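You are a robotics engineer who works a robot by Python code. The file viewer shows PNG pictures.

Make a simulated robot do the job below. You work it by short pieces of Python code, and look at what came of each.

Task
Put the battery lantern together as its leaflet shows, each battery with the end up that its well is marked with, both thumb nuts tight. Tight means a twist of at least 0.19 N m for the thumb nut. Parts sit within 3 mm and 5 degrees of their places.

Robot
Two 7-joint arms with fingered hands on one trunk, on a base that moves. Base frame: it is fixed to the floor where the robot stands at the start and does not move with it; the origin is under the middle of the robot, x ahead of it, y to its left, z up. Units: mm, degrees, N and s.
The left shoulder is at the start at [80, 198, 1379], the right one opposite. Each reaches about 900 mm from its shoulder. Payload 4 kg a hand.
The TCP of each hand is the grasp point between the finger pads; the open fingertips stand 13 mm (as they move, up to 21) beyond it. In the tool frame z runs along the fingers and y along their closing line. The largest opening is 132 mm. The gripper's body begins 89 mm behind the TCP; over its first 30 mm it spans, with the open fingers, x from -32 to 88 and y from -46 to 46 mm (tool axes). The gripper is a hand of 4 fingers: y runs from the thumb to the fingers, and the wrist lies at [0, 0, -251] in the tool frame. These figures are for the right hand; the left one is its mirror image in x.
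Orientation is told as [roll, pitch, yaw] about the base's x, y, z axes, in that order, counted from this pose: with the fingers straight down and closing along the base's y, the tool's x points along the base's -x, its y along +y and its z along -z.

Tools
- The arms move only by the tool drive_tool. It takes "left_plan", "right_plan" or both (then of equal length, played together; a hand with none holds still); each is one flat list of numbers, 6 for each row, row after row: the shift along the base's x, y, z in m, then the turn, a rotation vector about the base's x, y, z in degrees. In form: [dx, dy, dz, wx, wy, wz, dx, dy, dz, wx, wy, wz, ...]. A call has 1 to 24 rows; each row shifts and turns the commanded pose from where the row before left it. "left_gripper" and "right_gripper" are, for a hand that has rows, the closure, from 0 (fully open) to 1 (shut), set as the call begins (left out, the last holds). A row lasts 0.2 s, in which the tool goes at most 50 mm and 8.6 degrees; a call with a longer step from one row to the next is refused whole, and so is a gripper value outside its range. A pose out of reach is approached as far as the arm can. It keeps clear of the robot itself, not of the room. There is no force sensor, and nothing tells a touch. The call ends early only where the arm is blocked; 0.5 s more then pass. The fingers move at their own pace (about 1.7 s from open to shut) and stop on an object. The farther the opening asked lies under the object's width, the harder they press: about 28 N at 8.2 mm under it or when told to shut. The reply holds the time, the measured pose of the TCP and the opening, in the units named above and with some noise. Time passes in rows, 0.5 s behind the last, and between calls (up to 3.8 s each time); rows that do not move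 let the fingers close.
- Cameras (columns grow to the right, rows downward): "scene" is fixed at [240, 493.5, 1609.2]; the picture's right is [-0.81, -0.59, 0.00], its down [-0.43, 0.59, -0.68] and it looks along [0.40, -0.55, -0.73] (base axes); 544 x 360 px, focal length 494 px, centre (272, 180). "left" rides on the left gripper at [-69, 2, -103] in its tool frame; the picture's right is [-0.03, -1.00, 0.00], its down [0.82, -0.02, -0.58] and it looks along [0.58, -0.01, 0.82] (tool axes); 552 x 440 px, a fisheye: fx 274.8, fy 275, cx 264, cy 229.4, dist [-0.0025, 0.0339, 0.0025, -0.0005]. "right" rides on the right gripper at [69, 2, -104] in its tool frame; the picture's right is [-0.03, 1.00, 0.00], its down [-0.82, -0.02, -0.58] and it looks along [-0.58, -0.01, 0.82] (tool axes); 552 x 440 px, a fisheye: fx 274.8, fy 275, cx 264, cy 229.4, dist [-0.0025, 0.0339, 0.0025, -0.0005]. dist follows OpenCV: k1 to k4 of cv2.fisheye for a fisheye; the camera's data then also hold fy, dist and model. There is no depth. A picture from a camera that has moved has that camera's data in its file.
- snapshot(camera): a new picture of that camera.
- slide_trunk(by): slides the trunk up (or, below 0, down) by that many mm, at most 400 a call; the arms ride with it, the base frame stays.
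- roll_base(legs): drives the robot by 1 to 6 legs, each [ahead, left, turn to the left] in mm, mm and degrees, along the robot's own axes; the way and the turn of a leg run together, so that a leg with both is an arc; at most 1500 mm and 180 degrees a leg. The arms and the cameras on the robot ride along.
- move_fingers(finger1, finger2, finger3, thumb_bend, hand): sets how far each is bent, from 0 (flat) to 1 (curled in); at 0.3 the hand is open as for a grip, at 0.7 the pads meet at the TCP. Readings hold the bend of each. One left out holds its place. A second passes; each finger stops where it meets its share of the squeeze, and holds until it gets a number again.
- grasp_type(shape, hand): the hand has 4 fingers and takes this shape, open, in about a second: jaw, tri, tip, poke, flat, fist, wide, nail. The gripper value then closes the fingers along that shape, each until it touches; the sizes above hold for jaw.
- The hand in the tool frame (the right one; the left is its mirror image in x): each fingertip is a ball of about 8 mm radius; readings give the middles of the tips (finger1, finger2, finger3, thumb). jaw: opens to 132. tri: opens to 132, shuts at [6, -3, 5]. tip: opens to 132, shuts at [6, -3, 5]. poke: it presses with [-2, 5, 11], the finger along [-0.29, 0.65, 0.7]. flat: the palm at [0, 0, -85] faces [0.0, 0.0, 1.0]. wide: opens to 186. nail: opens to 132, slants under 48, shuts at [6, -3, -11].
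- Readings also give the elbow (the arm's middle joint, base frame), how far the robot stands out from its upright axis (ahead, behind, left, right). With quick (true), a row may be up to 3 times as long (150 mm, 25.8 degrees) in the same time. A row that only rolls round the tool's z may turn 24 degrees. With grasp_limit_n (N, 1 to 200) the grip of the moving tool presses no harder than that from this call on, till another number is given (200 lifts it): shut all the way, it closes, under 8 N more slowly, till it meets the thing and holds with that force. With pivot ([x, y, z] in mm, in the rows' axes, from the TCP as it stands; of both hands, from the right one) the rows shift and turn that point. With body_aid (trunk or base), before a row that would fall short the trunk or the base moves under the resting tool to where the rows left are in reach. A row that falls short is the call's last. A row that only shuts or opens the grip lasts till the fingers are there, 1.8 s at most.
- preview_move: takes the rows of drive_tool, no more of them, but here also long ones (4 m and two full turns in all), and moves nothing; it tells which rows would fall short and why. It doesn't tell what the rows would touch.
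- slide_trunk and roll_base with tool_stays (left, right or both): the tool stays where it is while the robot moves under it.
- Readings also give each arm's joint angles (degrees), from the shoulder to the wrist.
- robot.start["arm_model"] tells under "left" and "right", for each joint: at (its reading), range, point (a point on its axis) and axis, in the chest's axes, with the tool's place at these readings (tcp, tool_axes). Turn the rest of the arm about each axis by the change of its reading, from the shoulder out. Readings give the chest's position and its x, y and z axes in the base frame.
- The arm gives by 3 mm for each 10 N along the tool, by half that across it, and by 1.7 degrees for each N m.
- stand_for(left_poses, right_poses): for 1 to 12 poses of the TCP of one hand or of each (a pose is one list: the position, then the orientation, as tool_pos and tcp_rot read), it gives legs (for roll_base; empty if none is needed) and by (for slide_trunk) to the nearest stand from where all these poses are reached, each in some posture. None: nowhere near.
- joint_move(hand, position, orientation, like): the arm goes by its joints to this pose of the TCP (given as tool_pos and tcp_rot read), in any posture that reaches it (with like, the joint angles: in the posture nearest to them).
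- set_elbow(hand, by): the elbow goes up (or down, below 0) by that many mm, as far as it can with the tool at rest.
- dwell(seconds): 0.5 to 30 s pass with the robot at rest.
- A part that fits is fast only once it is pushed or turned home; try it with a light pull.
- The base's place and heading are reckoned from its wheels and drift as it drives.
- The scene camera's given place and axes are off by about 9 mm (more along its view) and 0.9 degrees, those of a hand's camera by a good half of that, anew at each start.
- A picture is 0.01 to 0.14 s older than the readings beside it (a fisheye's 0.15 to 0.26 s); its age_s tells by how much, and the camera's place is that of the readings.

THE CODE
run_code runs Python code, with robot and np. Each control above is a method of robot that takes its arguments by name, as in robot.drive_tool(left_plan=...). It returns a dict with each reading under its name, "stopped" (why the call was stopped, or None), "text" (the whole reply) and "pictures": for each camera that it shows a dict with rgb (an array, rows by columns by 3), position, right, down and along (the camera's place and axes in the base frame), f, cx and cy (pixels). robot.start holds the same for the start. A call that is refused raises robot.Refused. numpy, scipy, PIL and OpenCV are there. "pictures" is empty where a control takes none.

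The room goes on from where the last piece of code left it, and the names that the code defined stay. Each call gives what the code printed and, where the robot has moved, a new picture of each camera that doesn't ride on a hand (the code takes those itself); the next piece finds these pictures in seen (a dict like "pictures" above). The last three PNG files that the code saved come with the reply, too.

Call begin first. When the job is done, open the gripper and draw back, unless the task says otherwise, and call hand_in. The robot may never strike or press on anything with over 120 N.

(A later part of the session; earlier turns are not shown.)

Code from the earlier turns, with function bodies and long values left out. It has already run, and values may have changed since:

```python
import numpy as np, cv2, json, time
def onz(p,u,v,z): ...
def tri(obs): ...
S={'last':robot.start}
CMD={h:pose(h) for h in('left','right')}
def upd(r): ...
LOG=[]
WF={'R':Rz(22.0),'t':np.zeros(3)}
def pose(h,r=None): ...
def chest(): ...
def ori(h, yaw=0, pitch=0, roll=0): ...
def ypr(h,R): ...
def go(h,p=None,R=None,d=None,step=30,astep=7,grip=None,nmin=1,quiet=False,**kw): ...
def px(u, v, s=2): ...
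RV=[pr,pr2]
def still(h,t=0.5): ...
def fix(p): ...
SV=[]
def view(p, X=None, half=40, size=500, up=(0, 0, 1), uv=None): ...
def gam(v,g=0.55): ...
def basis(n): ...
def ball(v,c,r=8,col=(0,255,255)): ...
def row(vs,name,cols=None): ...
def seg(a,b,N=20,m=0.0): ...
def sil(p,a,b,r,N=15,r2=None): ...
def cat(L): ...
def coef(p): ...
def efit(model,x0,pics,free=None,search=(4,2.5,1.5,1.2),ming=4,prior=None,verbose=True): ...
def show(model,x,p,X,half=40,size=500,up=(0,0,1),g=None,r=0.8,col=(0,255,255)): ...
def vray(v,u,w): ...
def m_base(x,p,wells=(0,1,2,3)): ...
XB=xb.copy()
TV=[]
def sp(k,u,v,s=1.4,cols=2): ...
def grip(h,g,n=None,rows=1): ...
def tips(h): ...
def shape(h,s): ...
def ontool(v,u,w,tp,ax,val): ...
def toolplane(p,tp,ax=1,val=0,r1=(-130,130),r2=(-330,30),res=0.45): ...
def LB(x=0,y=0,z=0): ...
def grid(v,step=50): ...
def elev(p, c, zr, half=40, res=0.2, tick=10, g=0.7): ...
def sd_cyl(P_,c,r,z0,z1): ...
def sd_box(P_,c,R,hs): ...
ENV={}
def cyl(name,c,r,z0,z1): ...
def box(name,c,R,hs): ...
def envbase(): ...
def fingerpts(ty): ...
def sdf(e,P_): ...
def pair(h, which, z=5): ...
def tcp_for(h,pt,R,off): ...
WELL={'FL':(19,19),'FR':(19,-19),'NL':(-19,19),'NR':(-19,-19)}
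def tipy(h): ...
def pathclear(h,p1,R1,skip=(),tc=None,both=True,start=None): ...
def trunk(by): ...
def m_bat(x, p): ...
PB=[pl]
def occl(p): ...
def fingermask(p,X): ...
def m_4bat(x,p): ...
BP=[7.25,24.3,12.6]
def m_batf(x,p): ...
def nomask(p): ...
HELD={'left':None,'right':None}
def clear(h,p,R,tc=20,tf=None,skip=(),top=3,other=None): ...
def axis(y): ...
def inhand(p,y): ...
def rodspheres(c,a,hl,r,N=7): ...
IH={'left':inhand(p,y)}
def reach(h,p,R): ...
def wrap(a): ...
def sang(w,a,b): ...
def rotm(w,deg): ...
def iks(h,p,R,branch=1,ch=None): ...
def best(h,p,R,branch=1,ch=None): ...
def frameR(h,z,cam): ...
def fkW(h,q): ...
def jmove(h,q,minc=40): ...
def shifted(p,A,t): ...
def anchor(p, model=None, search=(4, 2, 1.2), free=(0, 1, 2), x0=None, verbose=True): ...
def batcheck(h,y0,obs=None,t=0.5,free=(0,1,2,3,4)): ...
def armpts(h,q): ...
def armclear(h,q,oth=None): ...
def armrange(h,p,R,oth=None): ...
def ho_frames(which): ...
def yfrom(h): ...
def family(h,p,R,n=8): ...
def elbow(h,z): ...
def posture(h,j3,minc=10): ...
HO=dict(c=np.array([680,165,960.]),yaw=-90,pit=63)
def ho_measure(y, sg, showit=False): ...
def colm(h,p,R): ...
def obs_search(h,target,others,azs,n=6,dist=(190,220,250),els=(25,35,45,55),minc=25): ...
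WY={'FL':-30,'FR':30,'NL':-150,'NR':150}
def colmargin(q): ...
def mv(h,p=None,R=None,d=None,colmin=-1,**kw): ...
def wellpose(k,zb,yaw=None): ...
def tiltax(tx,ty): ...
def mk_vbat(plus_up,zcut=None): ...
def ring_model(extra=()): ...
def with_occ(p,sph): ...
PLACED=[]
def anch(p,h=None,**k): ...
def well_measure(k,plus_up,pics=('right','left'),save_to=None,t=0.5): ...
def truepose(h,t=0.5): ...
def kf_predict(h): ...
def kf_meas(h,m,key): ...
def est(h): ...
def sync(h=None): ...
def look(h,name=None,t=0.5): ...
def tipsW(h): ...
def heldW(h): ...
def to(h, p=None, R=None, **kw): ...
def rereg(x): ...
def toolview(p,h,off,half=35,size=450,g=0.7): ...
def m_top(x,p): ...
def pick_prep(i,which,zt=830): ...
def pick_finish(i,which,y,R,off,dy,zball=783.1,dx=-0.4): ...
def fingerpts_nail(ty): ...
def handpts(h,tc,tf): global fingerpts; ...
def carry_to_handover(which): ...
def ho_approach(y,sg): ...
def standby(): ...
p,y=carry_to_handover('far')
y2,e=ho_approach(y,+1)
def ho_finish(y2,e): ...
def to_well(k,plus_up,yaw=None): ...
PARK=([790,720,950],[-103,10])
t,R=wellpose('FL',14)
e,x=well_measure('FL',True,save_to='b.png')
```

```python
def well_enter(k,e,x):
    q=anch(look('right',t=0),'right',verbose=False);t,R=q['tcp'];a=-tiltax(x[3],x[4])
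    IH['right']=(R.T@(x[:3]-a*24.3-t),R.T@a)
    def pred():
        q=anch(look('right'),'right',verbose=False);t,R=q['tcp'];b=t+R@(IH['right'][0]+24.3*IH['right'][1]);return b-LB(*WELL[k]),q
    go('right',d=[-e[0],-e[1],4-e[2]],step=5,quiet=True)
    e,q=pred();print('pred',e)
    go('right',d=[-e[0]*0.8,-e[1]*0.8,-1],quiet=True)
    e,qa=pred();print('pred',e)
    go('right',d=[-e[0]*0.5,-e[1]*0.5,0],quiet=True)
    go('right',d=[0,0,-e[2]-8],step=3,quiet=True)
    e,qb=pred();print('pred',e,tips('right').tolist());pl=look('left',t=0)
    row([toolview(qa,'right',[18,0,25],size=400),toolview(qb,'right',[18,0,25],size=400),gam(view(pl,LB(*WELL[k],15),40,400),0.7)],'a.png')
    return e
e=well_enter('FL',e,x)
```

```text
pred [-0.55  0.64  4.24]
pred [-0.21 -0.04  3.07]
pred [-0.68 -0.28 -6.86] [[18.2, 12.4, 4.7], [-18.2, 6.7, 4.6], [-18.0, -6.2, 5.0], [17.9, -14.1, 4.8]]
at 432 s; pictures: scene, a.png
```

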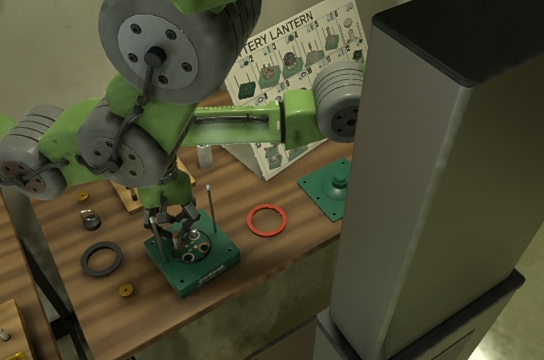

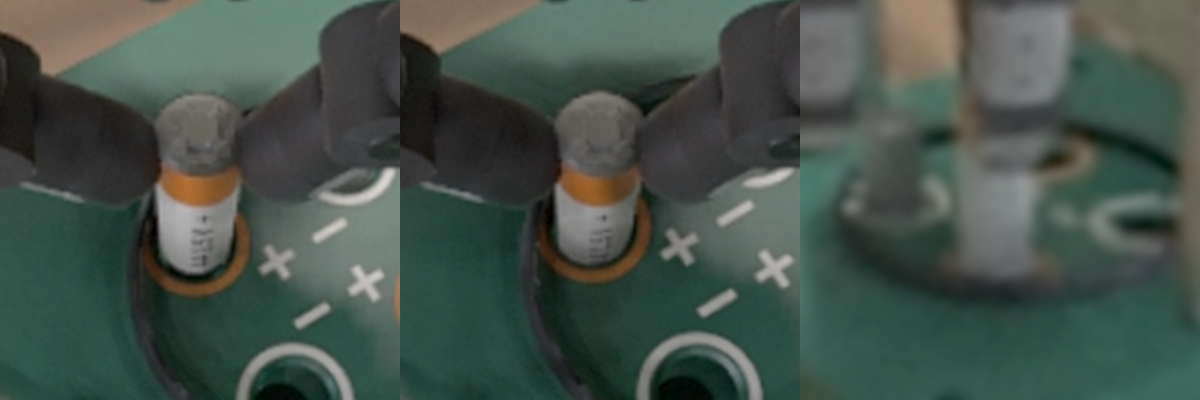

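```python
def well_finish(k,e,depth=21):
    mv('right',d=[0,0,-depth-e[2]],step=4,skip=['held'],minc=1,quiet=True)
    grip('right',0.83);HELD['right']=None
    mv('right',d=[0,0,30],step=10,minc=0,quiet=True)
    cyl('w'+k,LB(*WELL[k]),7.3,770,XB[2]+22);PLACED.append(rodspheres(LB(*WELL[k],10),np.array([0,0,1.]),12,8.5,4))
    qr=anch(look('right'));ql=anch(look('left',t=0))
    xt=efit(m_top,LB(*WELL[k],20),[qr,ql],search=(5,3,1.5));print('top',xt-LB(*WELL[k]))
    row([show(m_top,xt,qr,xt,45,350,g=0.7),show(m_top,xt,ql,xt,45,350,g=0.7)],'a.png')
    mv('right',[*CMD['right'][0][:2],965],step=25,minc=2,quiet=True)
well_finish('FL',e)
for k,extra in(('NL',[]),('NR',['NL'])):
    for j in extra: cyl('w'+j,LB(*WELL[j]),7.3,770,XB[2]+22)
    o=[]
    for yaw in range(-180,180,15):
        R=ori('right',yaw+XB[3]);t=tcp_for('right',LB(*WELL[k],48.6-16-5.6),R,pair('right','cam'))
        c=clear('right',t,R,19,skip=['base'])[0][0]
        if c>3: o.append((yaw,c,best('right',t,R,-1)[1][6],best('right',t+[0,0,170],R,-1)[0]))
    print(k,o)
    for j in extra: del ENV['w'+j]
```

```text
right bias [-0.22  0.11  0.49] yaw 0.0 n 166 med 0.28
left bias [ 0.93  0.6  -1.81] yaw 0.0 n 218 med 0.3
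fit [602.53 415.17 815.69] | sd [0.13 0.08 0.4 ] | med [0.14, 0.62] n [36, 34]
top [ 0.15  0.53 19.19]
  arm clearance now (19.7, 'left', 'arm')
NL [(-165, 10.2, 166, 12.5), (-150, 12.0, 152, 2.0), (-135, 3.6, 139, 10.2), (-90, 3.7, 95, 17.8)]
NR [(90, 3.7, -85, 17.8), (150, 7.0, -139, 16.2), (165, 5.0, -151, 15.2)]
at 438 s; pictures: scene, a.png
```

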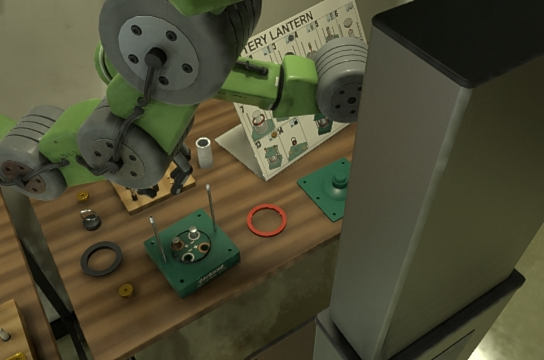

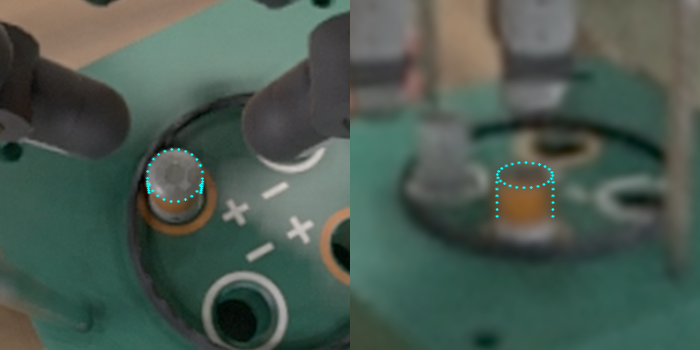

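```python
def right_back():
    yw=ypr('right',CMD['right'][1])[0]
    mv('right',[670,300,1000],[np.clip(yw,-90,60),0],quiet=True);mv('right',[670,160,1015],[-60,0],quiet=True)
def left_to_tray():
    mv('left',[830,520,1000],[-50,0],quiet=True);mv('left',[860,320,1010],[60,0],quiet=True)
    if S['last']['left_shape']!='nail': shape('left','nail')
    grip('left',0.845)
right_back();left_to_tray();trunk(1335-chest()[0][2])
p,y,R,off,dy=pick_prep(2,'cam')
v=show(m_bat,y,p,y[:3],60,(700,450),g=0.7)
for c_ in tipsW('left'): ball(v,c_,8,(255,0,255))
row([v],'a.png')
```

```text
chest [ 320.69  199.56 1336.9 ]
fit [891.41 336.21 782.    90.86   0.     7.25  24.3   12.6 ] | sd [0.04 0.06 0.19] | med [0.33] n [65]
fit [891.46 335.66 783.07  90.64   0.     7.25  24.3   12.6 ] | sd [0.04 0.07 0.18 0.15] | med [0.2] n [63]
tips [[909.7, 338.1, 803.5], [908.8, 374.2, 804.3], [871.8, 373.5, 803.9], [872.2, 337.8, 802.5]]
at 456 s; pictures: scene, a.png
```

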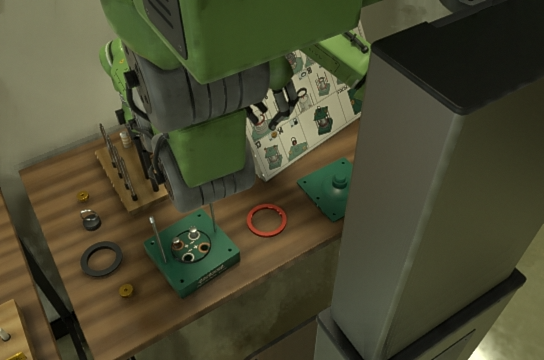

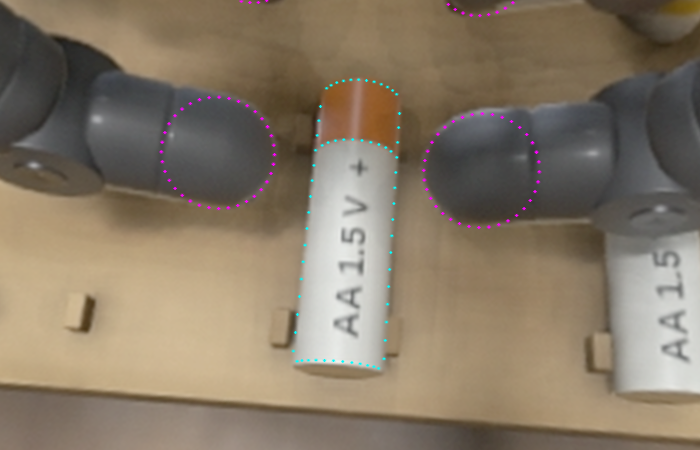

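```python
for k in['rod0','rod1','rod2','rod3','slv0','slv1','bulb','tube']:
    e_=list(ENV[k]);e_[1]=e_[1]+[1.5,0.3];ENV[k]=tuple(e_)
t=tcp_for('left',[y[0]-0.4,y[1]+0.3,783.1],R,off);c=clear('left',t,R,*tipy('left'),skip=['bat2','tray'],top=4);print(c)
if c[0][0]>1: pick_finish(2,'cam',y,R,off,0.3,zball=783.3)
```

```text
[(-2.7, 'bat3', 'camfing'), (0.5, 'bulb', 'farfing'), (4.8, 'slv1', 'farfing'), (14.9, 'table', 'camfing')]
at 456 s; pictures: none, as the robot has not moved
```

```python
pb=[q for q in LOG[-3:] if q['cam']=='left']
pb=[fix(q) for q in pb]
bc=np.r_[ENV['bulb'][1],795]
def m_bulb(x,p): return sil(p,[x[0],x[1],778],[x[0],x[1],806],x[2],12)
row([show(m_bulb,[*bc[:2],9],q,bc,35,400,g=0.7) for q in (pb[-2],pb[-1],PB[1],TV[2])],'a.png')
```

```text
at 456 s; pictures: a.png
```

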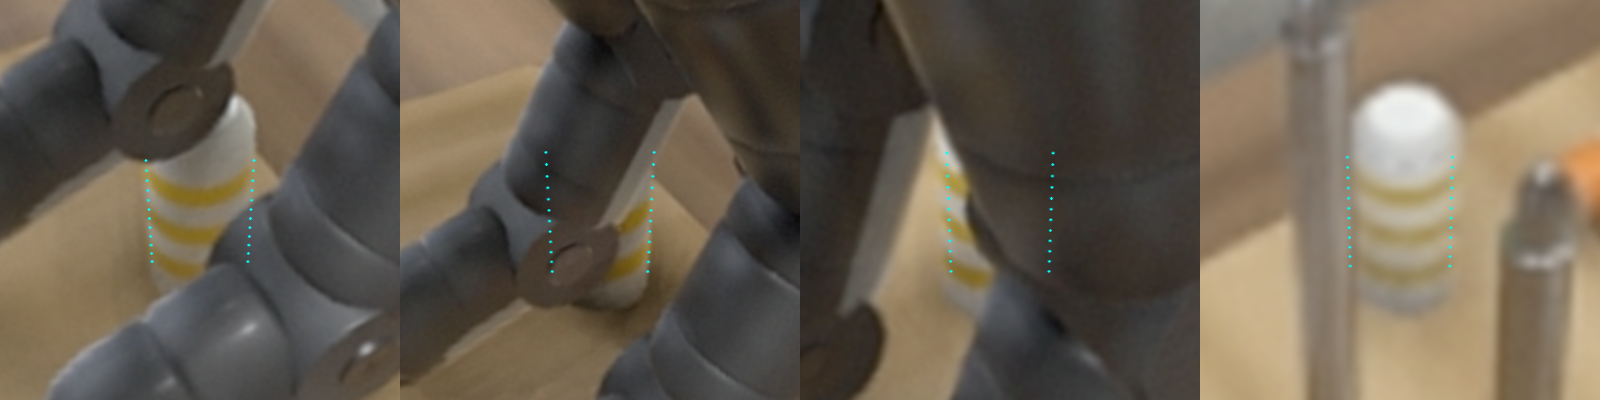

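```python
grip('left',0.87);print(tips('left').tolist())
cyl('bulb',ENV['bulb'][1],9,773,815)
R=ori('left',91.7)
t=tcp_for('left',[y[0]-0.2,y[1]-0.7,783.3],R,off);c=clear('left',t,R,*tipy('left'),skip=['bat2','tray'],top=4);print(c)
pick_finish(2,'cam',y,R,off,-0.7,zball=783.3,dx=-0.2)
```

```text
[[-17.7, 16.1, -10.9], [18.7, 16.1, -11.1], [17.6, -15.9, -11.7], [-18.5, -16.4, -11.1]]
[(-0.5, 'bat3', 'camfing'), (1.6, 'bulb', 'farfing'), (6.9, 'slv1', 'farfing'), (15.1, 'table', 'camfing')]
  clearance (-0.5, 'bat3', 'camfing', np.float64(1.0))
left pos [889.12 353.93 773.3 ] ypr [91.7 -0.   0. ] err [-0.4  -0.27  1.91] open 16.8 q [-5, 12, 47, 18, 28, -93, 34] t 458.2
7.4 [[-18.1, 13.9, -11.5], [18.6, 7.0, -10.8], [17.8, -6.8, -11.4], [-18.3, -15.1, -11.9]]
t 460.5 in hand [-17.65  -0.28  -9.49] [ 1.    0.01 -0.01] tips [[-17.8, 13.0, -10.7], [-18.1, -13.7, -9.9]] med 0.19 71
t 465.5 in hand [-17.68  -0.26  -9.54] [ 1.    0.01 -0.01] tips [[-17.8, 13.0, -10.7], [-18.1, -13.7, -9.9]] med 0.22 73
at 465 s; pictures: scene, a.png
```

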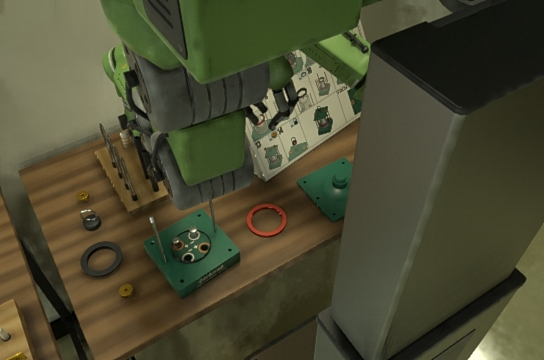

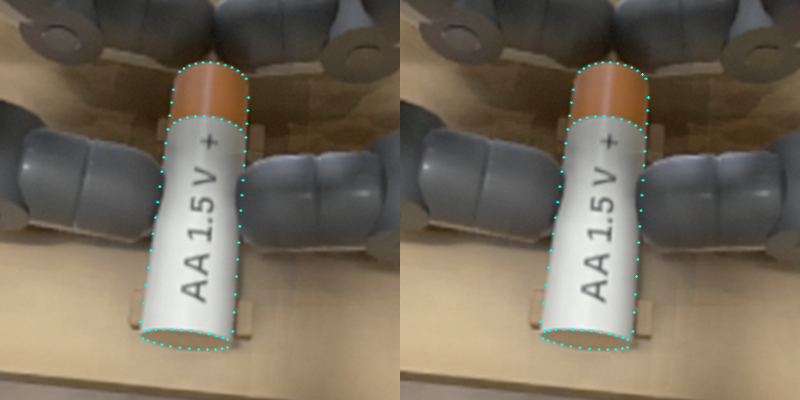

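```python
def ho_approach(y,sg,gs=18.9):
    uu=sg*axis(y);RR2=frameR('right',-uu,-pose('left')[1][:,2])
    to('right',tcp_for('right',y[:3]+uu*(gs+6),RR2,pair('right','cam')),RR2,skip=['held2'],minc=-1,step=12,quiet=True)
    look('right');to('right',tcp_for('right',y[:3]+uu*gs,RR2,pair('right','cam')),RR2,skip=['held2'],minc=-2,step=12,quiet=True)
    for it in range(3):
        pr=look('right');t,R=pr['tcp']
        def m(x,p): return m_batf(np.r_[y[:3]+R@x,y[3:]],p)
        x=efit(m,[0,0,0],[nomask(pr)],free=[0,1],search=(5,3,1.5,1.2),verbose=False)
        y2=np.r_[y[:3]+R@x,y[3:]];e=R.T@(y2[:3]+uu*18.7-t)-pair('right','cam');print('off (tool)',e,'shift',x)
        if np.hypot(*e[:2])<0.6 or it==2: break
        go('right',d=R@np.array([e[0],e[1],0])*0.8,quiet=True)
    p=look('left',t=0)
    vs=[show(m_batf,y,p,y[:3]+uu*15,40,400,g=0.7),show(m_batf,y2,pr,y[:3]+uu*15,40,400,g=0.7)]
    for v in vs:
        for c_ in tipsW('right'): ball(v,c_,8,(255,0,255))
    row(vs,'a.png');return y2,e
mv('left',d=[0,0,100],minc=-1,step=20,quiet=True)
trunk(1390-chest()[0][2])
standby()
p,y=carry_to_handover('cam')
y2,e=ho_approach(y,-1,19.5)
```

```text
chest [ 321.73  199.66 1389.1 ]
t 473.8 in hand [-17.74  -0.21  -9.46] [ 1.    0.01 -0.  ] tips [[-17.8, 13.0, -10.7], [-18.1, -13.7, -9.9]] med 0.19 71
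left pos [680.29 163.55 940.3 ] ypr [ 89.6 -63.1  -0.1] err [ 0.08 -1.07  0.4 ] open 5.7 q [-1, -45, 69, 61, 96, -104, 29] t 475.9
t 477.1 in hand [-17.69  -0.57  -9.43] [ 1.    0.01 -0.01] tips [[-17.8, 13.0, -10.7], [-17.8, -12.2, -11.3]] med 0.18 71
off (tool) [-0.03 -0.1   1.13] shift [-0.51  0.31  0.  ]
at 480 s; pictures: scene, a.png
```

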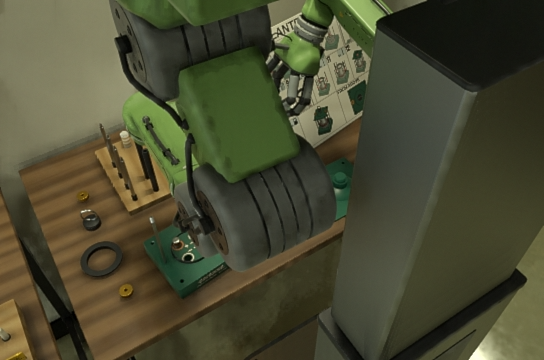

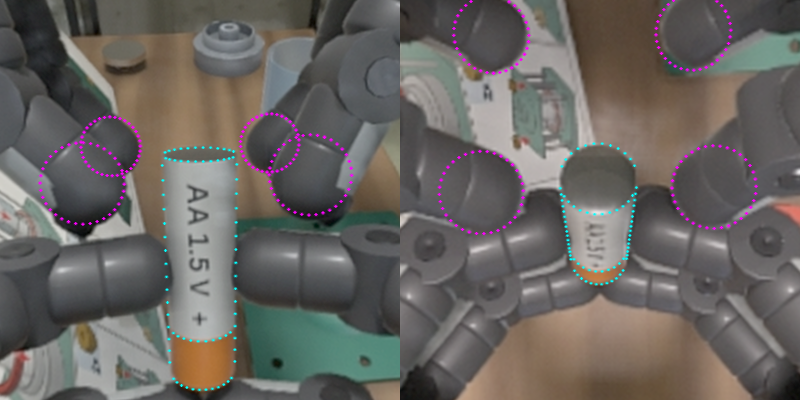

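```python
def ho_finish(y2,e):
    r=grip('right',1,4);still('right',0.5);print(tips('right').tolist())
    grip('left',0.75);HELD['left']=None;IH.pop('left',None)
    IH['right']=(np.array([18+e[0],0.0,23.7+e[2]]),np.array([0,0,1.]));HELD['right']=rodspheres(*IH['right'],25,7.3)
    pr=look('right');t,R=pr['tcp']
    def m(x,p):
        c_=t+R@x[:3];a=R@tiltax(x[3],x[4])*(1 if axis(y2)@R[:,2]>0 else -1)
        return m_batf(np.r_[c_,np.degrees(np.arctan2(a[1],a[0])),np.degrees(np.arcsin(a[2])),BP],p)
    x=efit(m,[*IH['right'][0],0,0],[nomask(pr)],free=[0,1,3,4],search=(3,1.5,1.2))
    IH['right']=(x[:3],tiltax(x[3],x[4]));HELD['right']=rodspheres(*IH['right'],25,7.3)
    zl=pose('left')[1][:,2];yaw=ypr('left',CMD['left'][1])[0]
    mv('left',CMD['left'][0]-zl*25+[0,0,-5],skip=['held2'],minc=0,step=15,quiet=True,colmin=-4)
    mv('left',[705,300,950],[90,-15] if yaw>0 else [-90,15],quiet=True,colmin=-4)
    if yaw>0: mv('left',[800,380,990],[20,0],quiet=True)
    else: mv('left',[800,380,990],[-60,0],quiet=True)
    mv('left',[820,520,990],[-60,0],quiet=True);mv('left',[790,720,950],[-100,10],quiet=True);grip('left',0)
    return show(m,x,pr,t+R@x[:3],30,400,g=0.7)
row([ho_finish(y2,e)],'a.png')
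mv('right',[680,200,1005],[-70,0],step=25,quiet=True)
t,R=wellpose('NL',145,-120);mv('right',t+[60,-30,10],R,step=25,quiet=True)
mv('right',t,R,step=25)
t,R=wellpose('NL',95,-148);mv('right',t,R,step=20)
t,R=wellpose('NL',14,-148);to('right',t,R,step=20,minc=2)
e,x=well_measure('NL',False,save_to='b.png')
```

```text
[[18.0, 13.2, 4.9], [-17.5, 5.4, 5.0], [-17.4, -6.3, 5.3], [18.5, -13.0, 4.7]]
fit [17.53  0.14 24.83 -1.57 -0.54] | sd [0.05 0.05 0.13 0.15] | med [0.26] n [72]
Traceback (most recent call last):
  File "code93", line 22, in <module>
    mv('right',t,R,step=25)
    ~~^^^^^^^^^^^^^^^^^^^^^
  File "code72", line 13, in mv
    return _mv2(h,p1,Rb,**kw)
  File "code59", line 14, in mv
    if c[0]<amin: raise RuntimeError('arm clearance %s at %.2f'%(c,s))
                  ^^^^^^^^^^^^^^^^^^^^^^^^^^^^^^^^^^^^^^^^^^^^^^^^^^^^
RuntimeError: arm clearance (-4.4, 'left', 'arm') at 1.00
at 500 s; pictures: scene, a.png
```

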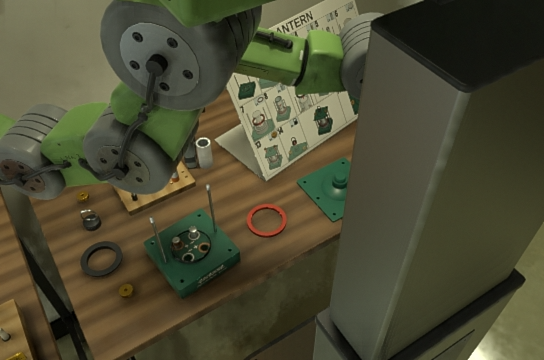

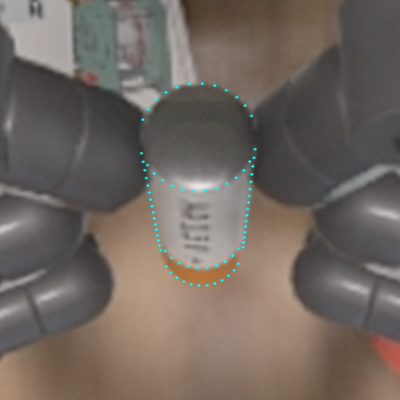

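```python
p0=fix(LOG[0]) # first left picture from the earlier stand
for uv in((415,705),(470,708),(330,655),(440,680)):
    print(uv,onz(p0,*px(*uv),15))
def armclear_at(dx,dy):
    c0=S['last']['chest position'];keep=list(c0)
    S['last']['chest position']=list(np.array(c0)+WF['R'].T@[dx,dy,0])
    try:
        out=[]
        for k,yaw in(('NL',-148),('NR',150)):
            for zb in(145,60,-15):
                t,R=wellpose(k,zb,yaw if zb<140 else yaw*0.8);a=armrange('right',t,R);out.append((a['m'],a['worst'][0],a['c'][0]))
        print(dx,dy,out,best('left',[943,318,773],[90,0],-1,chest()[0]*[1,1,0]+[0,0,1310]))
    finally: S['last']['chest position']=keep
for d in((0,0),(0,50),(-20,50),(0,70)): armclear_at(*d)
row([gam(view(p0,[520,600,15],200,500),0.7)],'a.png')
```

```text
(415, 705) [490.22 696.18  15.  ]
(470, 708) [496.61 580.75  15.  ]
(330, 655) [571.9  903.27  15.  ]
(440, 680) [549.56 648.98  15.  ]
0 0 [(np.float64(17.8), -4.0, -4.0), (np.float64(13.7), -6.1, -6.1), (np.float64(20.7), 33.0, 33.0), (np.float64(17.8), 0.8, 0.8), (np.float64(33.1), 13.3, 13.3), (np.float64(34.3), 48.1, 48.1)] (25.0, [-9, 35, 16, 33, 31, -101, 40])
0 50 [(np.float64(13.0), 26.7, 26.7), (np.float64(13.1), 32.4, 32.4), (np.float64(20.8), 70.4, 70.4), (np.float64(13.0), 33.2, 33.2), (np.float64(29.6), 47.8, 47.8), (np.float64(35.1), 84.2, 86.5)] (25.0, [-14, 40, 11, 30, 30, -98, 44])
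-20 50 [(np.float64(13.0), 41.1, 41.1), (np.float64(15.6), 45.5, 45.5), (np.float64(23.6), 75.2, 75.2), (np.float64(13.0), 47.1, 47.1), (np.float64(29.6), 60.0, 60.0), (np.float64(32.3), 85.4, 87.1)] (17.5, [-13, 56, -2, 20, 25, -87, 39])
0 70 [(np.float64(13.0), 41.6, 41.6), (np.float64(12.5), 46.3, 46.3), (np.float64(22.1), 83.9, 86.8), (np.float64(12.5), 48.6, 48.6), (np.float64(29.6), 62.7, 62.7), (np.float64(33.7), 84.8, 86.8)] (25.0, [-16, 45, 3, 34, 30, -98, 46])
at 500 s; pictures: a.png
```

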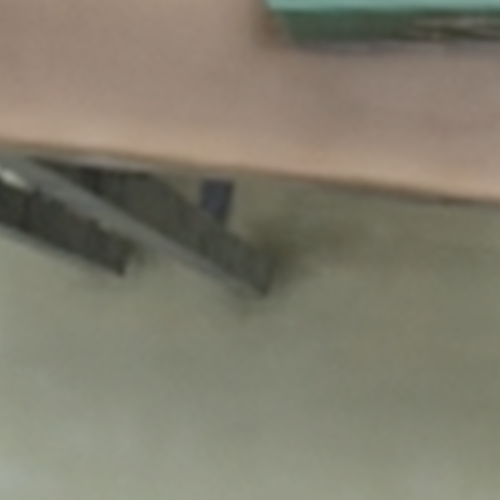

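```python
def drive(ahead,left,stay=None):
    kw={'tool_stays':stay} if stay else {}
    r=upd(robot.roll_base(legs=[[float(ahead),float(left),0]],**kw));sync()
    print('chest',chest()[0],[l for l in r['text'].split('\n') if 'short' in l or 'bump' in l or 'stop' in l])
drive(-10,50,'both')
pr=look('right');x1=efit(m_base,XB,[with_occ(pr,np.vstack(PLACED+[heldW('right')]))],free=[0,1,3],search=(8,5,3,1.5))
rereg(x1)
t,R=wellpose('NL',145,-120);mv('right',t,R,step=25)
t,R=wellpose('NL',95,-148);mv('right',t,R,step=20)
t,R=wellpose('NL',14,-148);to('right',t,R,step=20,minc=2)
e,x=well_measure('NL',False,save_to='b.png')
```

```text
chest [ 311.61  252.69 1374.8 ] []
fit [586.3  393.81 796.5    6.91  19.    11.57   8.47  55.     3.54  70.  ] | sd [0.06 0.06 0.09] | med [0.3] n [245]
right pos [555.24 394.65 988.1 ] ypr [-113.11    0.3     0.1 ] err [-2.9   0.1  -3.22] open 5.1 q [-64, -30, 91, 48, 54, -140, 141] t 504.0
right pos [550.37 398.19 939.6 ] ypr [-141.11    0.2     0.3 ] err [-1.24 -1.23 -1.72] open 5.1 q [-65, -30, 87, 45, 45, -127, 161] t 505.1
  arm clearance now (18.5, 'left', 'arm')
  clearance (11.9, 'base', 'held', np.float64(1.0))
right pos [553.47 398.79 860.3 ] ypr [-141.01   -0.3     0.1 ] err [ 0.88 -1.79 -1.54] open 5.1 q [-64, -26, 75, 42, 36, -111, 152] t 506.3
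bottom-well [ 3.24  1.17 17.15] tilt [ 1.81 -0.45] | pred [ 2.81  0.21 15.34] bias [[-0.5, -0.5, 0.0], [0.9, 1.0, -1.5]] med [np.float64(0.18), np.float64(0.18)] cmd-true [-1.5   1.12  1.  ]
at 507 s; pictures: scene, b.png
```

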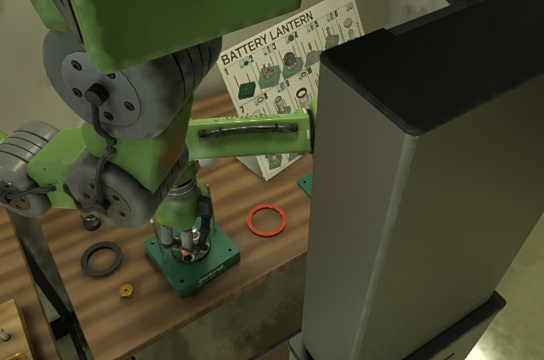

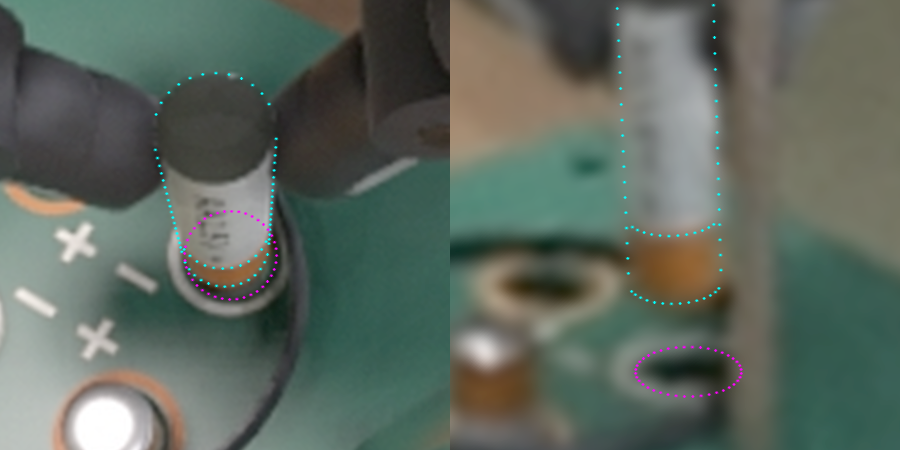

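```python
e=well_enter('NL',e,x)
```

```text
pred [-0.84  1.01  4.86]
pred [-0.86 -0.21  3.9 ]
pred [-0.09 -0.36 -8.2 ] [[17.5, 13.2, 5.0], [-17.5, 5.4, 5.0], [-17.4, -6.3, 5.3], [18.4, -13.0, 4.8]]
at 511 s; pictures: scene, a.png
```

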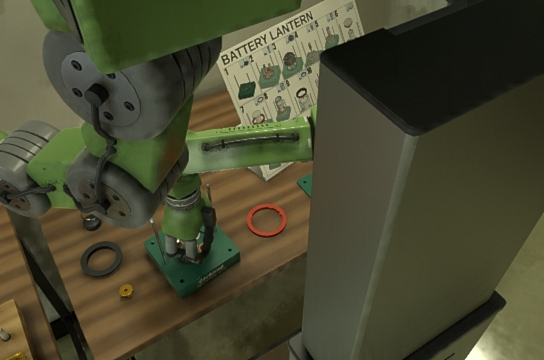

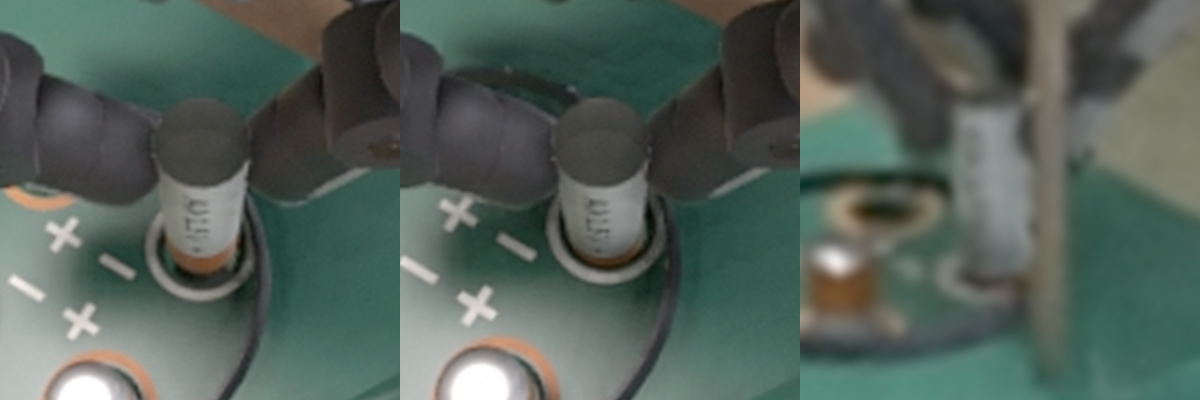

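```python
def well_finish(k,e,depth=21,ztop=965):
    mv('right',d=[0,0,-depth-e[2]],step=4,skip=['held'],minc=1,quiet=True)
    grip('right',0.83);HELD['right']=None
    mv('right',d=[0,0,30],step=10,minc=0,quiet=True)
    cyl('w'+k,LB(*WELL[k]),7.3,770,XB[2]+22);PLACED.append(rodspheres(LB(*WELL[k],10),np.array([0,0,1.]),12,8.5,4))
    qr=anch(look('right'));ql=anch(look('left',t=0))
    xt=efit(m_top,LB(*WELL[k],20),[qr,ql],search=(5,3,1.5));print('top',xt-LB(*WELL[k]))
    row([show(m_top,xt,qr,xt,45,350,g=0.7),show(m_top,xt,ql,xt,45,350,g=0.7)],'b.png')
    mv('right',[*CMD['right'][0][:2],ztop],step=25,minc=2,quiet=True)
well_finish('NL',e,19,ztop=940)
mv('right',d=[10,0,30],R=[-120,0],quiet=True)
HO['c']=np.array([675,215,950.])
mv('right',[670,330,995],[-70,0],quiet=True);mv('right',[670,210,1000],[-70,0],quiet=True)
left_to_tray();trunk(1315-chest()[0][2])
p,y,R,off,dy=pick_prep(3,'far')
v=show(m_bat,y,p,y[:3],60,(700,450),g=0.7)
for c_ in tipsW('left'): ball(v,c_,8,(255,0,255))
row([v],'a.png')
```

```text
right bias [-0.78 -0.91  0.12] yaw 0.0 n 118 med 0.34
left bias [ 0.96  0.2  -2.07] yaw 0.0 n 223 med 0.24
fit [564.43 410.23 817.6 ] | sd [0.1  0.09 0.33] | med [0.18, 0.29] n [36, 36]
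top [-0.23  0.15 21.1 ]
  arm clearance now (20.3, 'left', 'arm')
chest [ 311.22  249.93 1317.9 ]
fit [942.58 336.94 782.    90.84   0.     7.25  24.3   12.6 ] | sd [0.05 0.09 0.24] | med [0.32] n [66]
fit [942.62 336.12 783.16  90.69   0.     7.25  24.3   12.6 ] | sd [0.04 0.16 0.2  0.14] | med [0.14] n [66]
tips [[960.8, 301.0, 804.6], [959.9, 337.4, 804.9], [924.0, 336.6, 803.8], [924.7, 300.5, 804.1]]
at 536 s; pictures: scene, b.png, a.png
```

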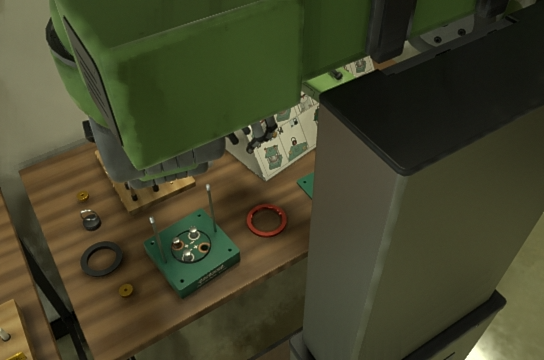

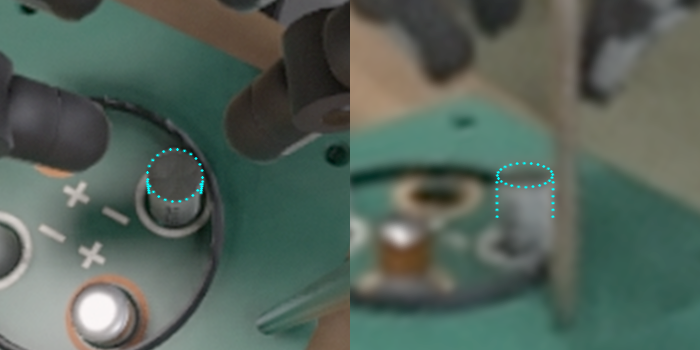

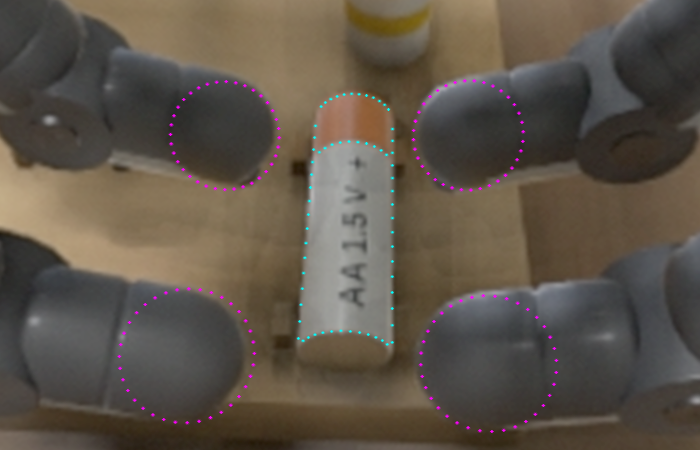

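```python
pick_finish(3,'far',y,R,off,-1.5,zball=783.3,dx=0)
print(IH['left'])
assert abs(IH['left'][0][2]+11)<3
mv('left',d=[0,0,90],minc=-1,step=20,quiet=True)
trunk(1385-chest()[0][2])
standby()
def carry_to_handover(which):
    RL,RR,u=ho_frames(which);tr=tcp_for('right',HO['c']+u*19,RR,pair('right','cam'))
    p0=CMD['left'][0]
    mv('left',[p0[0],p0[1],955],minc=0,step=25,quiet=True)
    mv('left',[800,330,985],[0,0],quiet=True);mv('left',[700,335,965],[-90,12],quiet=True)
    p,y=batcheck('left',yfrom('left'),t=0);IH['left']=inhand(p,y)
    tl=tcp_for('left',HO['c'],RL,IH['left'][0])
    mv('left',tl,RL,step=25)
    mv('right',tr+u*35,RR,skip=['held2'],quiet=True)
    p,y=batcheck('left',yfrom('left'));IH['left']=inhand(p,y)
    return p,y
p,y=carry_to_handover('far')
y2,e=ho_approach(y,+1,19.0)
```

```text
left pos [944.73 318.48 773.5 ] ypr [90.99 -0.2  -0.4 ] err [0.87 0.89 0.48] open 19.9 q [-13, 42, 20, 13, 26, -90, 40] t 537.3
3.8 [[-18.6, 5.1, -10.4], [17.6, 12.1, -11.4], [18.3, -14.1, -12.1], [-17.7, -7.7, -11.1]]
t 540.2 in hand [ 18.83  -1.54 -10.47] [ 1.    0.   -0.01] tips [[17.6, 12.1, -11.4], [18.5, -13.3, -11.2]] med 0.17 71
t 545.2 in hand [ 19.01  -1.56 -10.28] [ 1.    0.   -0.01] tips [[17.6, 12.1, -11.4], [18.5, -13.3, -11.2]] med 0.17 71
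(array([ 19.01,  -1.56, -10.28]), array([ 1.  ,  0.  , -0.01]))
chest [ 311.26  249.3  1383.8 ]
t 558.0 in hand [20.49 -1.64 -8.78] [ 1.   -0.   -0.03] tips [[17.6, 12.1, -11.4], [18.5, -13.3, -11.2]] med 0.2 71
left pos [671.26 214.87 929.7 ] ypr [-90.61  62.6    0.1 ] err [-2.11 -1.61  1.94] open 2.9 q [-1, -33, 45, 78, 97, -108, -143] t 560.1
t 561.3 in hand [23.44 -1.6  -6.22] [ 1.   -0.01 -0.03] tips [[17.6, 12.1, -11.4], [18.5, -13.3, -11.2]] med 0.18 56
off (tool) [-0.46 -1.6   0.8 ] shift [-1.05 -1.81  0.  ]
off (tool) [-0.02 -0.36  0.76] shift [-0.63 -1.35  0.  ]
at 565 s; pictures: scene, a.png
```

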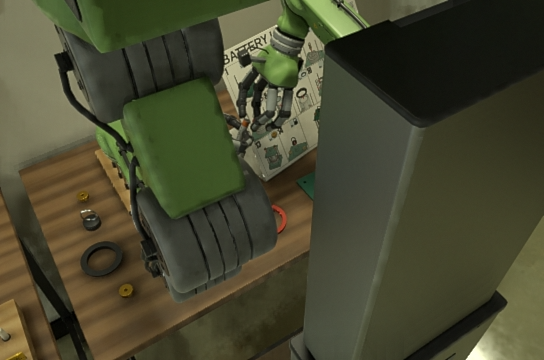

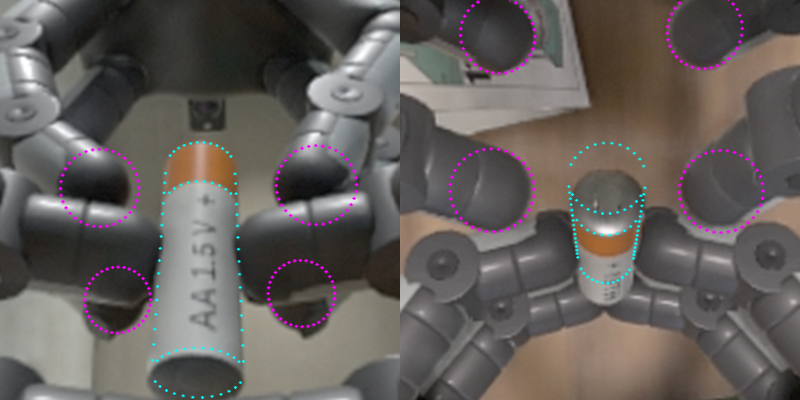

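```python
IH['left']=(np.array([19.2,-1.6,-10.1]),IH['left'][1])
def yfrom(h):
    t,R=est(h);a=R@IH[h][1];return np.r_[t+R@IH[h][0],np.degrees(np.arctan2(a[1],a[0])),np.degrees(np.arcsin(np.clip(a[2],-1,1))),BP]
pl=look('left',t=0);pr=look('right',t=0);y=yfrom('left')
yj=efit(m_batf,y,[nomask(pl),nomask(pr)],free=[0,1,2],search=(6,4,2,1.2));print(inhand(pl,yj))
go('right',d=axis(y)*4,quiet=True)
y2,e=ho_approach(yj,+1,19.0)
```

```text
fit [674.69 214.43 949.64 -89.37  64.37   7.25  24.3   12.6 ] | sd [0.05 0.08 0.05] | med [0.41, 0.51] n [70, 46]
(array([20.25, -1.49, -8.85]), array([ 1.  , -0.01, -0.03]))
off (tool) [ 0.05 -0.44  0.42] shift [ 0.06 -0.69  0.  ]
at 567 s; pictures: scene, a.png
```

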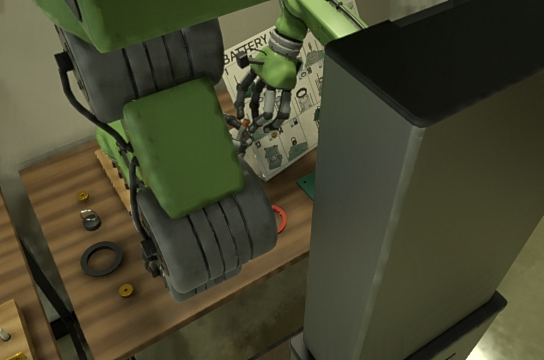

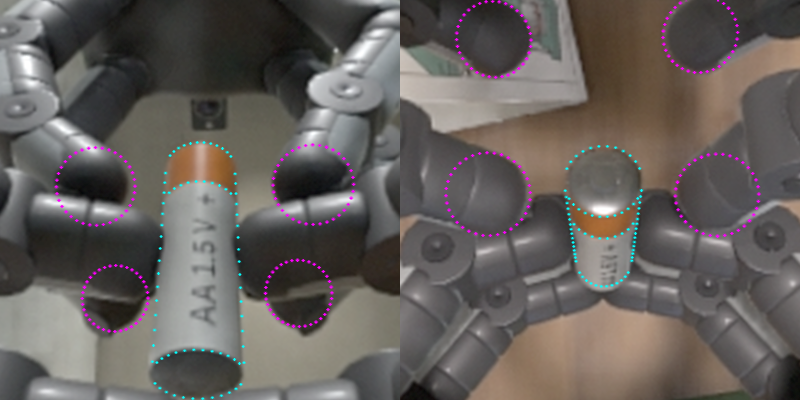

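```python
row([ho_finish(y2,e)],'a.png')
mv('right',[680,240,995],[-40,0],step=25,quiet=True)
mv('right',[660,310,995],[80,0],step=25,quiet=True)
t,R=wellpose('NR',145,150);mv('right',t+[70,-10,5],R,step=25,quiet=True)
mv('right',t,R,step=25)
t,R=wellpose('NR',95,153);mv('right',t,R,step=20)
t,R=wellpose('NR',18,153);to('right',t,R,step=20,minc=2)
e,x=well_measure('NR',True,save_to='b.png')
```

```text
[[17.4, 14.1, 4.8], [-18.2, 6.6, 4.1], [-17.9, -5.2, 3.4], [17.8, -12.7, 4.7]]
fit [17.82  0.08 24.12  0.5  -0.59] | sd [0.06 0.05 0.15 0.18] | med [0.33] n [72]
right pos [550.91 380.96 991.7 ] ypr [156.99  -0.2    0.  ] err [-1.65  1.69  1.09] open 6.8 q [-64, -28, 76, 65, 60, -148, -122] t 592.0
right pos [552.13 378.97 942.5 ] ypr [159.89  -0.     0.4 ] err [-0.09  0.59  1.89] open 6.8 q [-63, -25, 65, 69, 54, -140, -132] t 593.0
right pos [551.58 378.21 863.  ] ypr [159.89  -0.     0.1 ] err [-0.73  0.46  1.2 ] open 6.8 q [-63, -20, 50, 69, 42, -123, -143] t 594.3
bottom-well [ 1.9   0.15 17.57] tilt [-2.32 -1.9 ] | pred [ 0.98 -0.6  18.89] bias [[-0.5, -0.4, -1.1], [0.3, -0.4, -1.2]] med [np.float64(0.17), np.float64(0.2)] cmd-true [-0.91 -0.04 -2.  ]
at 595 s; pictures: scene, a.png, b.png
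```

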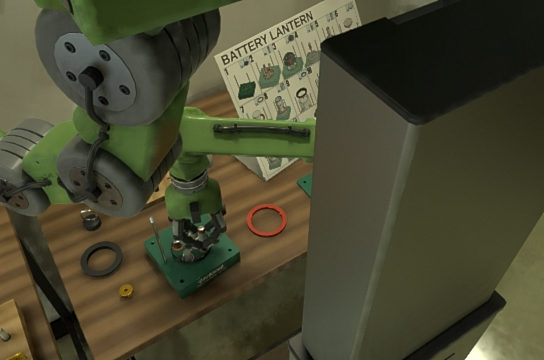

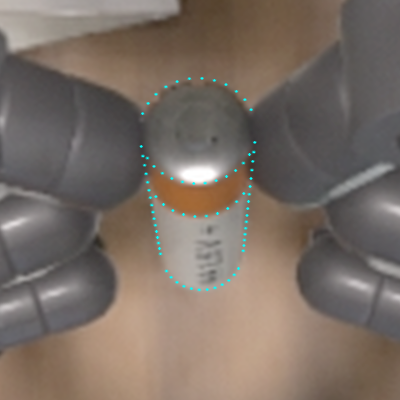

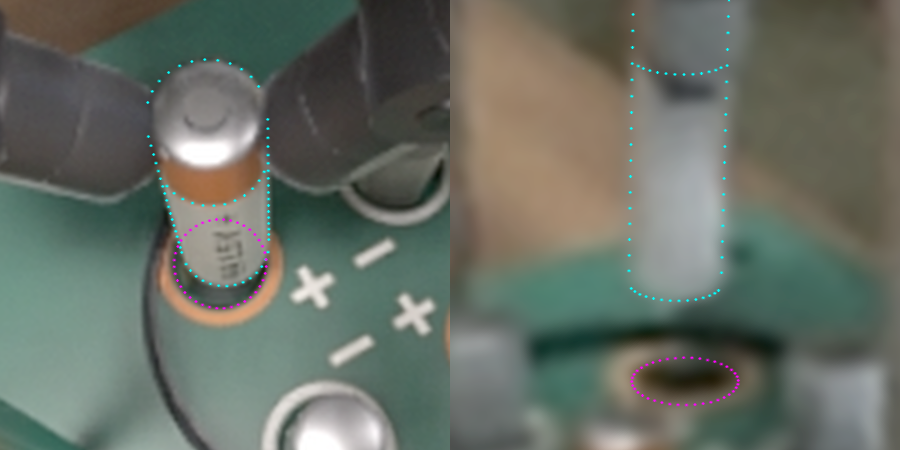

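```python
e=well_enter('NR',e,x)
```

```text
pred [-0.52  0.42  4.17]
pred [-0.02  0.39  3.3 ]
pred [-0.26  0.18 -8.02] [[18.1, 12.4, 5.1], [-17.8, 6.0, 3.9], [-17.9, -5.2, 3.4], [18.3, -12.8, 4.7]]
at 599 s; pictures: scene, a.png
```

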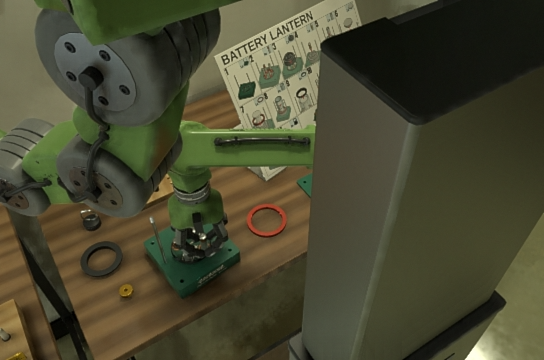

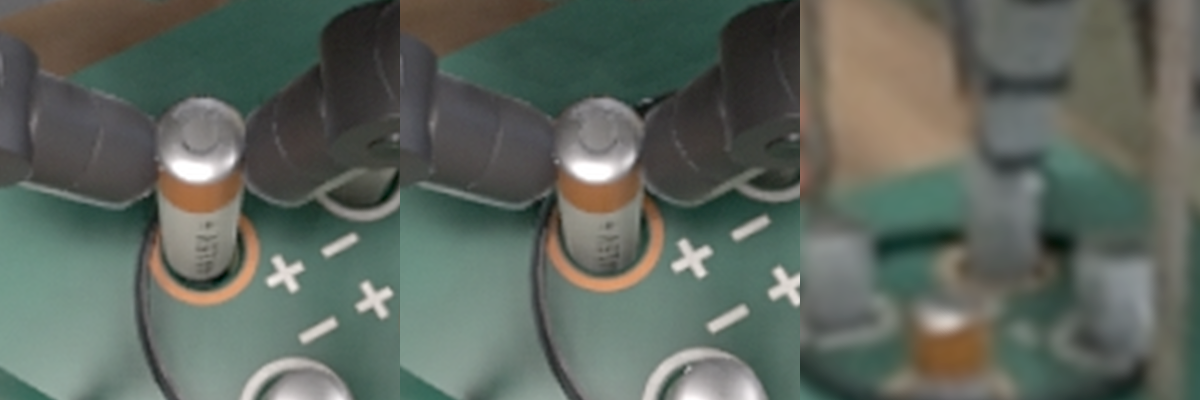

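```python
well_finish('NR',e,16,ztop=965)
mv('right',[660,310,995],[80,0],quiet=True);grip('right',0)
mv('right',[620,240,900],[70,20]);p1=anch(look('right'))
mv('right',[620,240,990],[60,0],quiet=True);mv('right',[600,385,975],[0,0]);p2=anch(look('right'))
row([gam(view(p1,LB(0,0,10),55,600),0.7),gam(view(p2,LB(0,0,10),55,600),0.7)],'a.png')
```

```text
right bias [-0.55 -0.47 -1.32] yaw 0.0 n 158 med 0.37
left bias [ 0.46  0.22 -0.7 ] yaw 0.0 n 192 med 0.21
fit [568.53 372.63 814.24] | sd [0.21 0.08 0.27] | med [0.57, 0.26] n [34, 36]
top [-0.69  0.28 17.74]
right pos [621.72 241.26 902.  ] ypr [69.99 20.    0.4 ] err [1.72 1.26 2.  ] open 131.9 q [-27, -56, 65, 89, 45, -101, -100] t 610.5
right bias [ 0.43 -1.68 -0.08] yaw 0.0 n 169 med 0.27
right pos [599.28 387.38 974.5 ] ypr [0.09 0.1  0.1 ] err [-0.72  2.38 -0.5 ] open 131.9 q [-57, -27, 88, 44, 50, -134, 18] t 614.4
right bias [ 0.07  0.31 -1.14] yaw 0.0 n 227 med 0.23
at 615 s; pictures: scene, b.png, a.png
```

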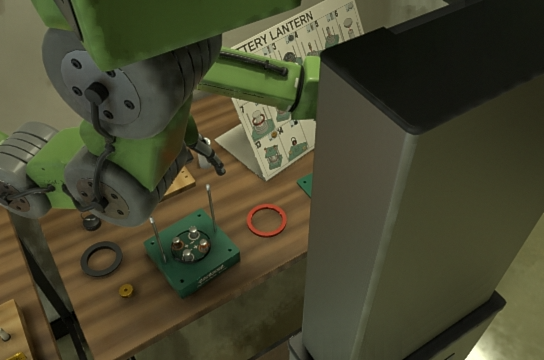

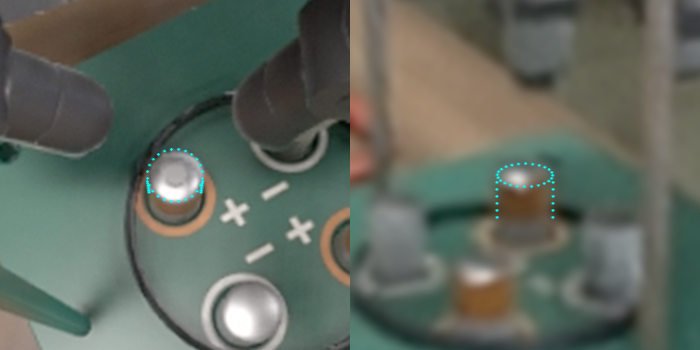

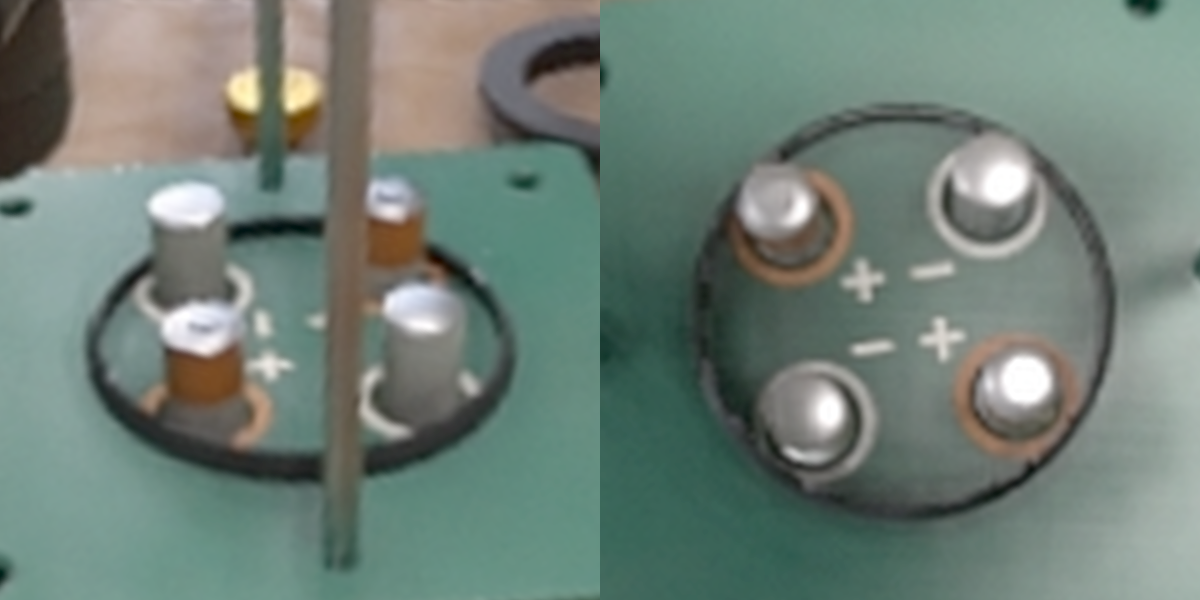

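```python
def spx(L,k,u,v,cols=3): return (L[k],*px(u-(k%cols)*552,v-(k//cols)*440,1))
print('cover top',tri([spx(SV,0,375,367),spx(SV,2,1412,300),spx(SV,3,392,648)]))
print('disc',tri([spx(SV,0,343,247),spx(SV,1,828,261),spx(SV,2,1342,214),spx(SV,3,317,593)]))
cc=tri([spx(SV,0,375,367),spx(SV,2,1412,300),spx(SV,3,392,648)])[0];dc=tri([spx(SV,0,343,247),spx(SV,1,828,261),spx(SV,2,1342,214),spx(SV,3,317,593)])[0]
row([elev(p,cc,(720,850),55,0.25) for p in(RV[1],RV[5],SV[3])],'a.png')
row([gam(view(p,cc,55,440),0.7) for p in(SV[0],SV[2])]+[gam(view(p,dc,40,440),0.7) for p in(RV[5],)],'b.png')
```

```text
cover top (array([ 611.39, -318.84,  801.71]), [0.8122262261704057, 2.3842307075277414, 3.1763859606126466])
disc (array([ 741.77, -311.16,  780.7 ]), [0.8048609570489499, 0.22014836670949486, 0.8499046572892504, 0.30412478926217196])
at 615 s; pictures: a.png, b.png
```

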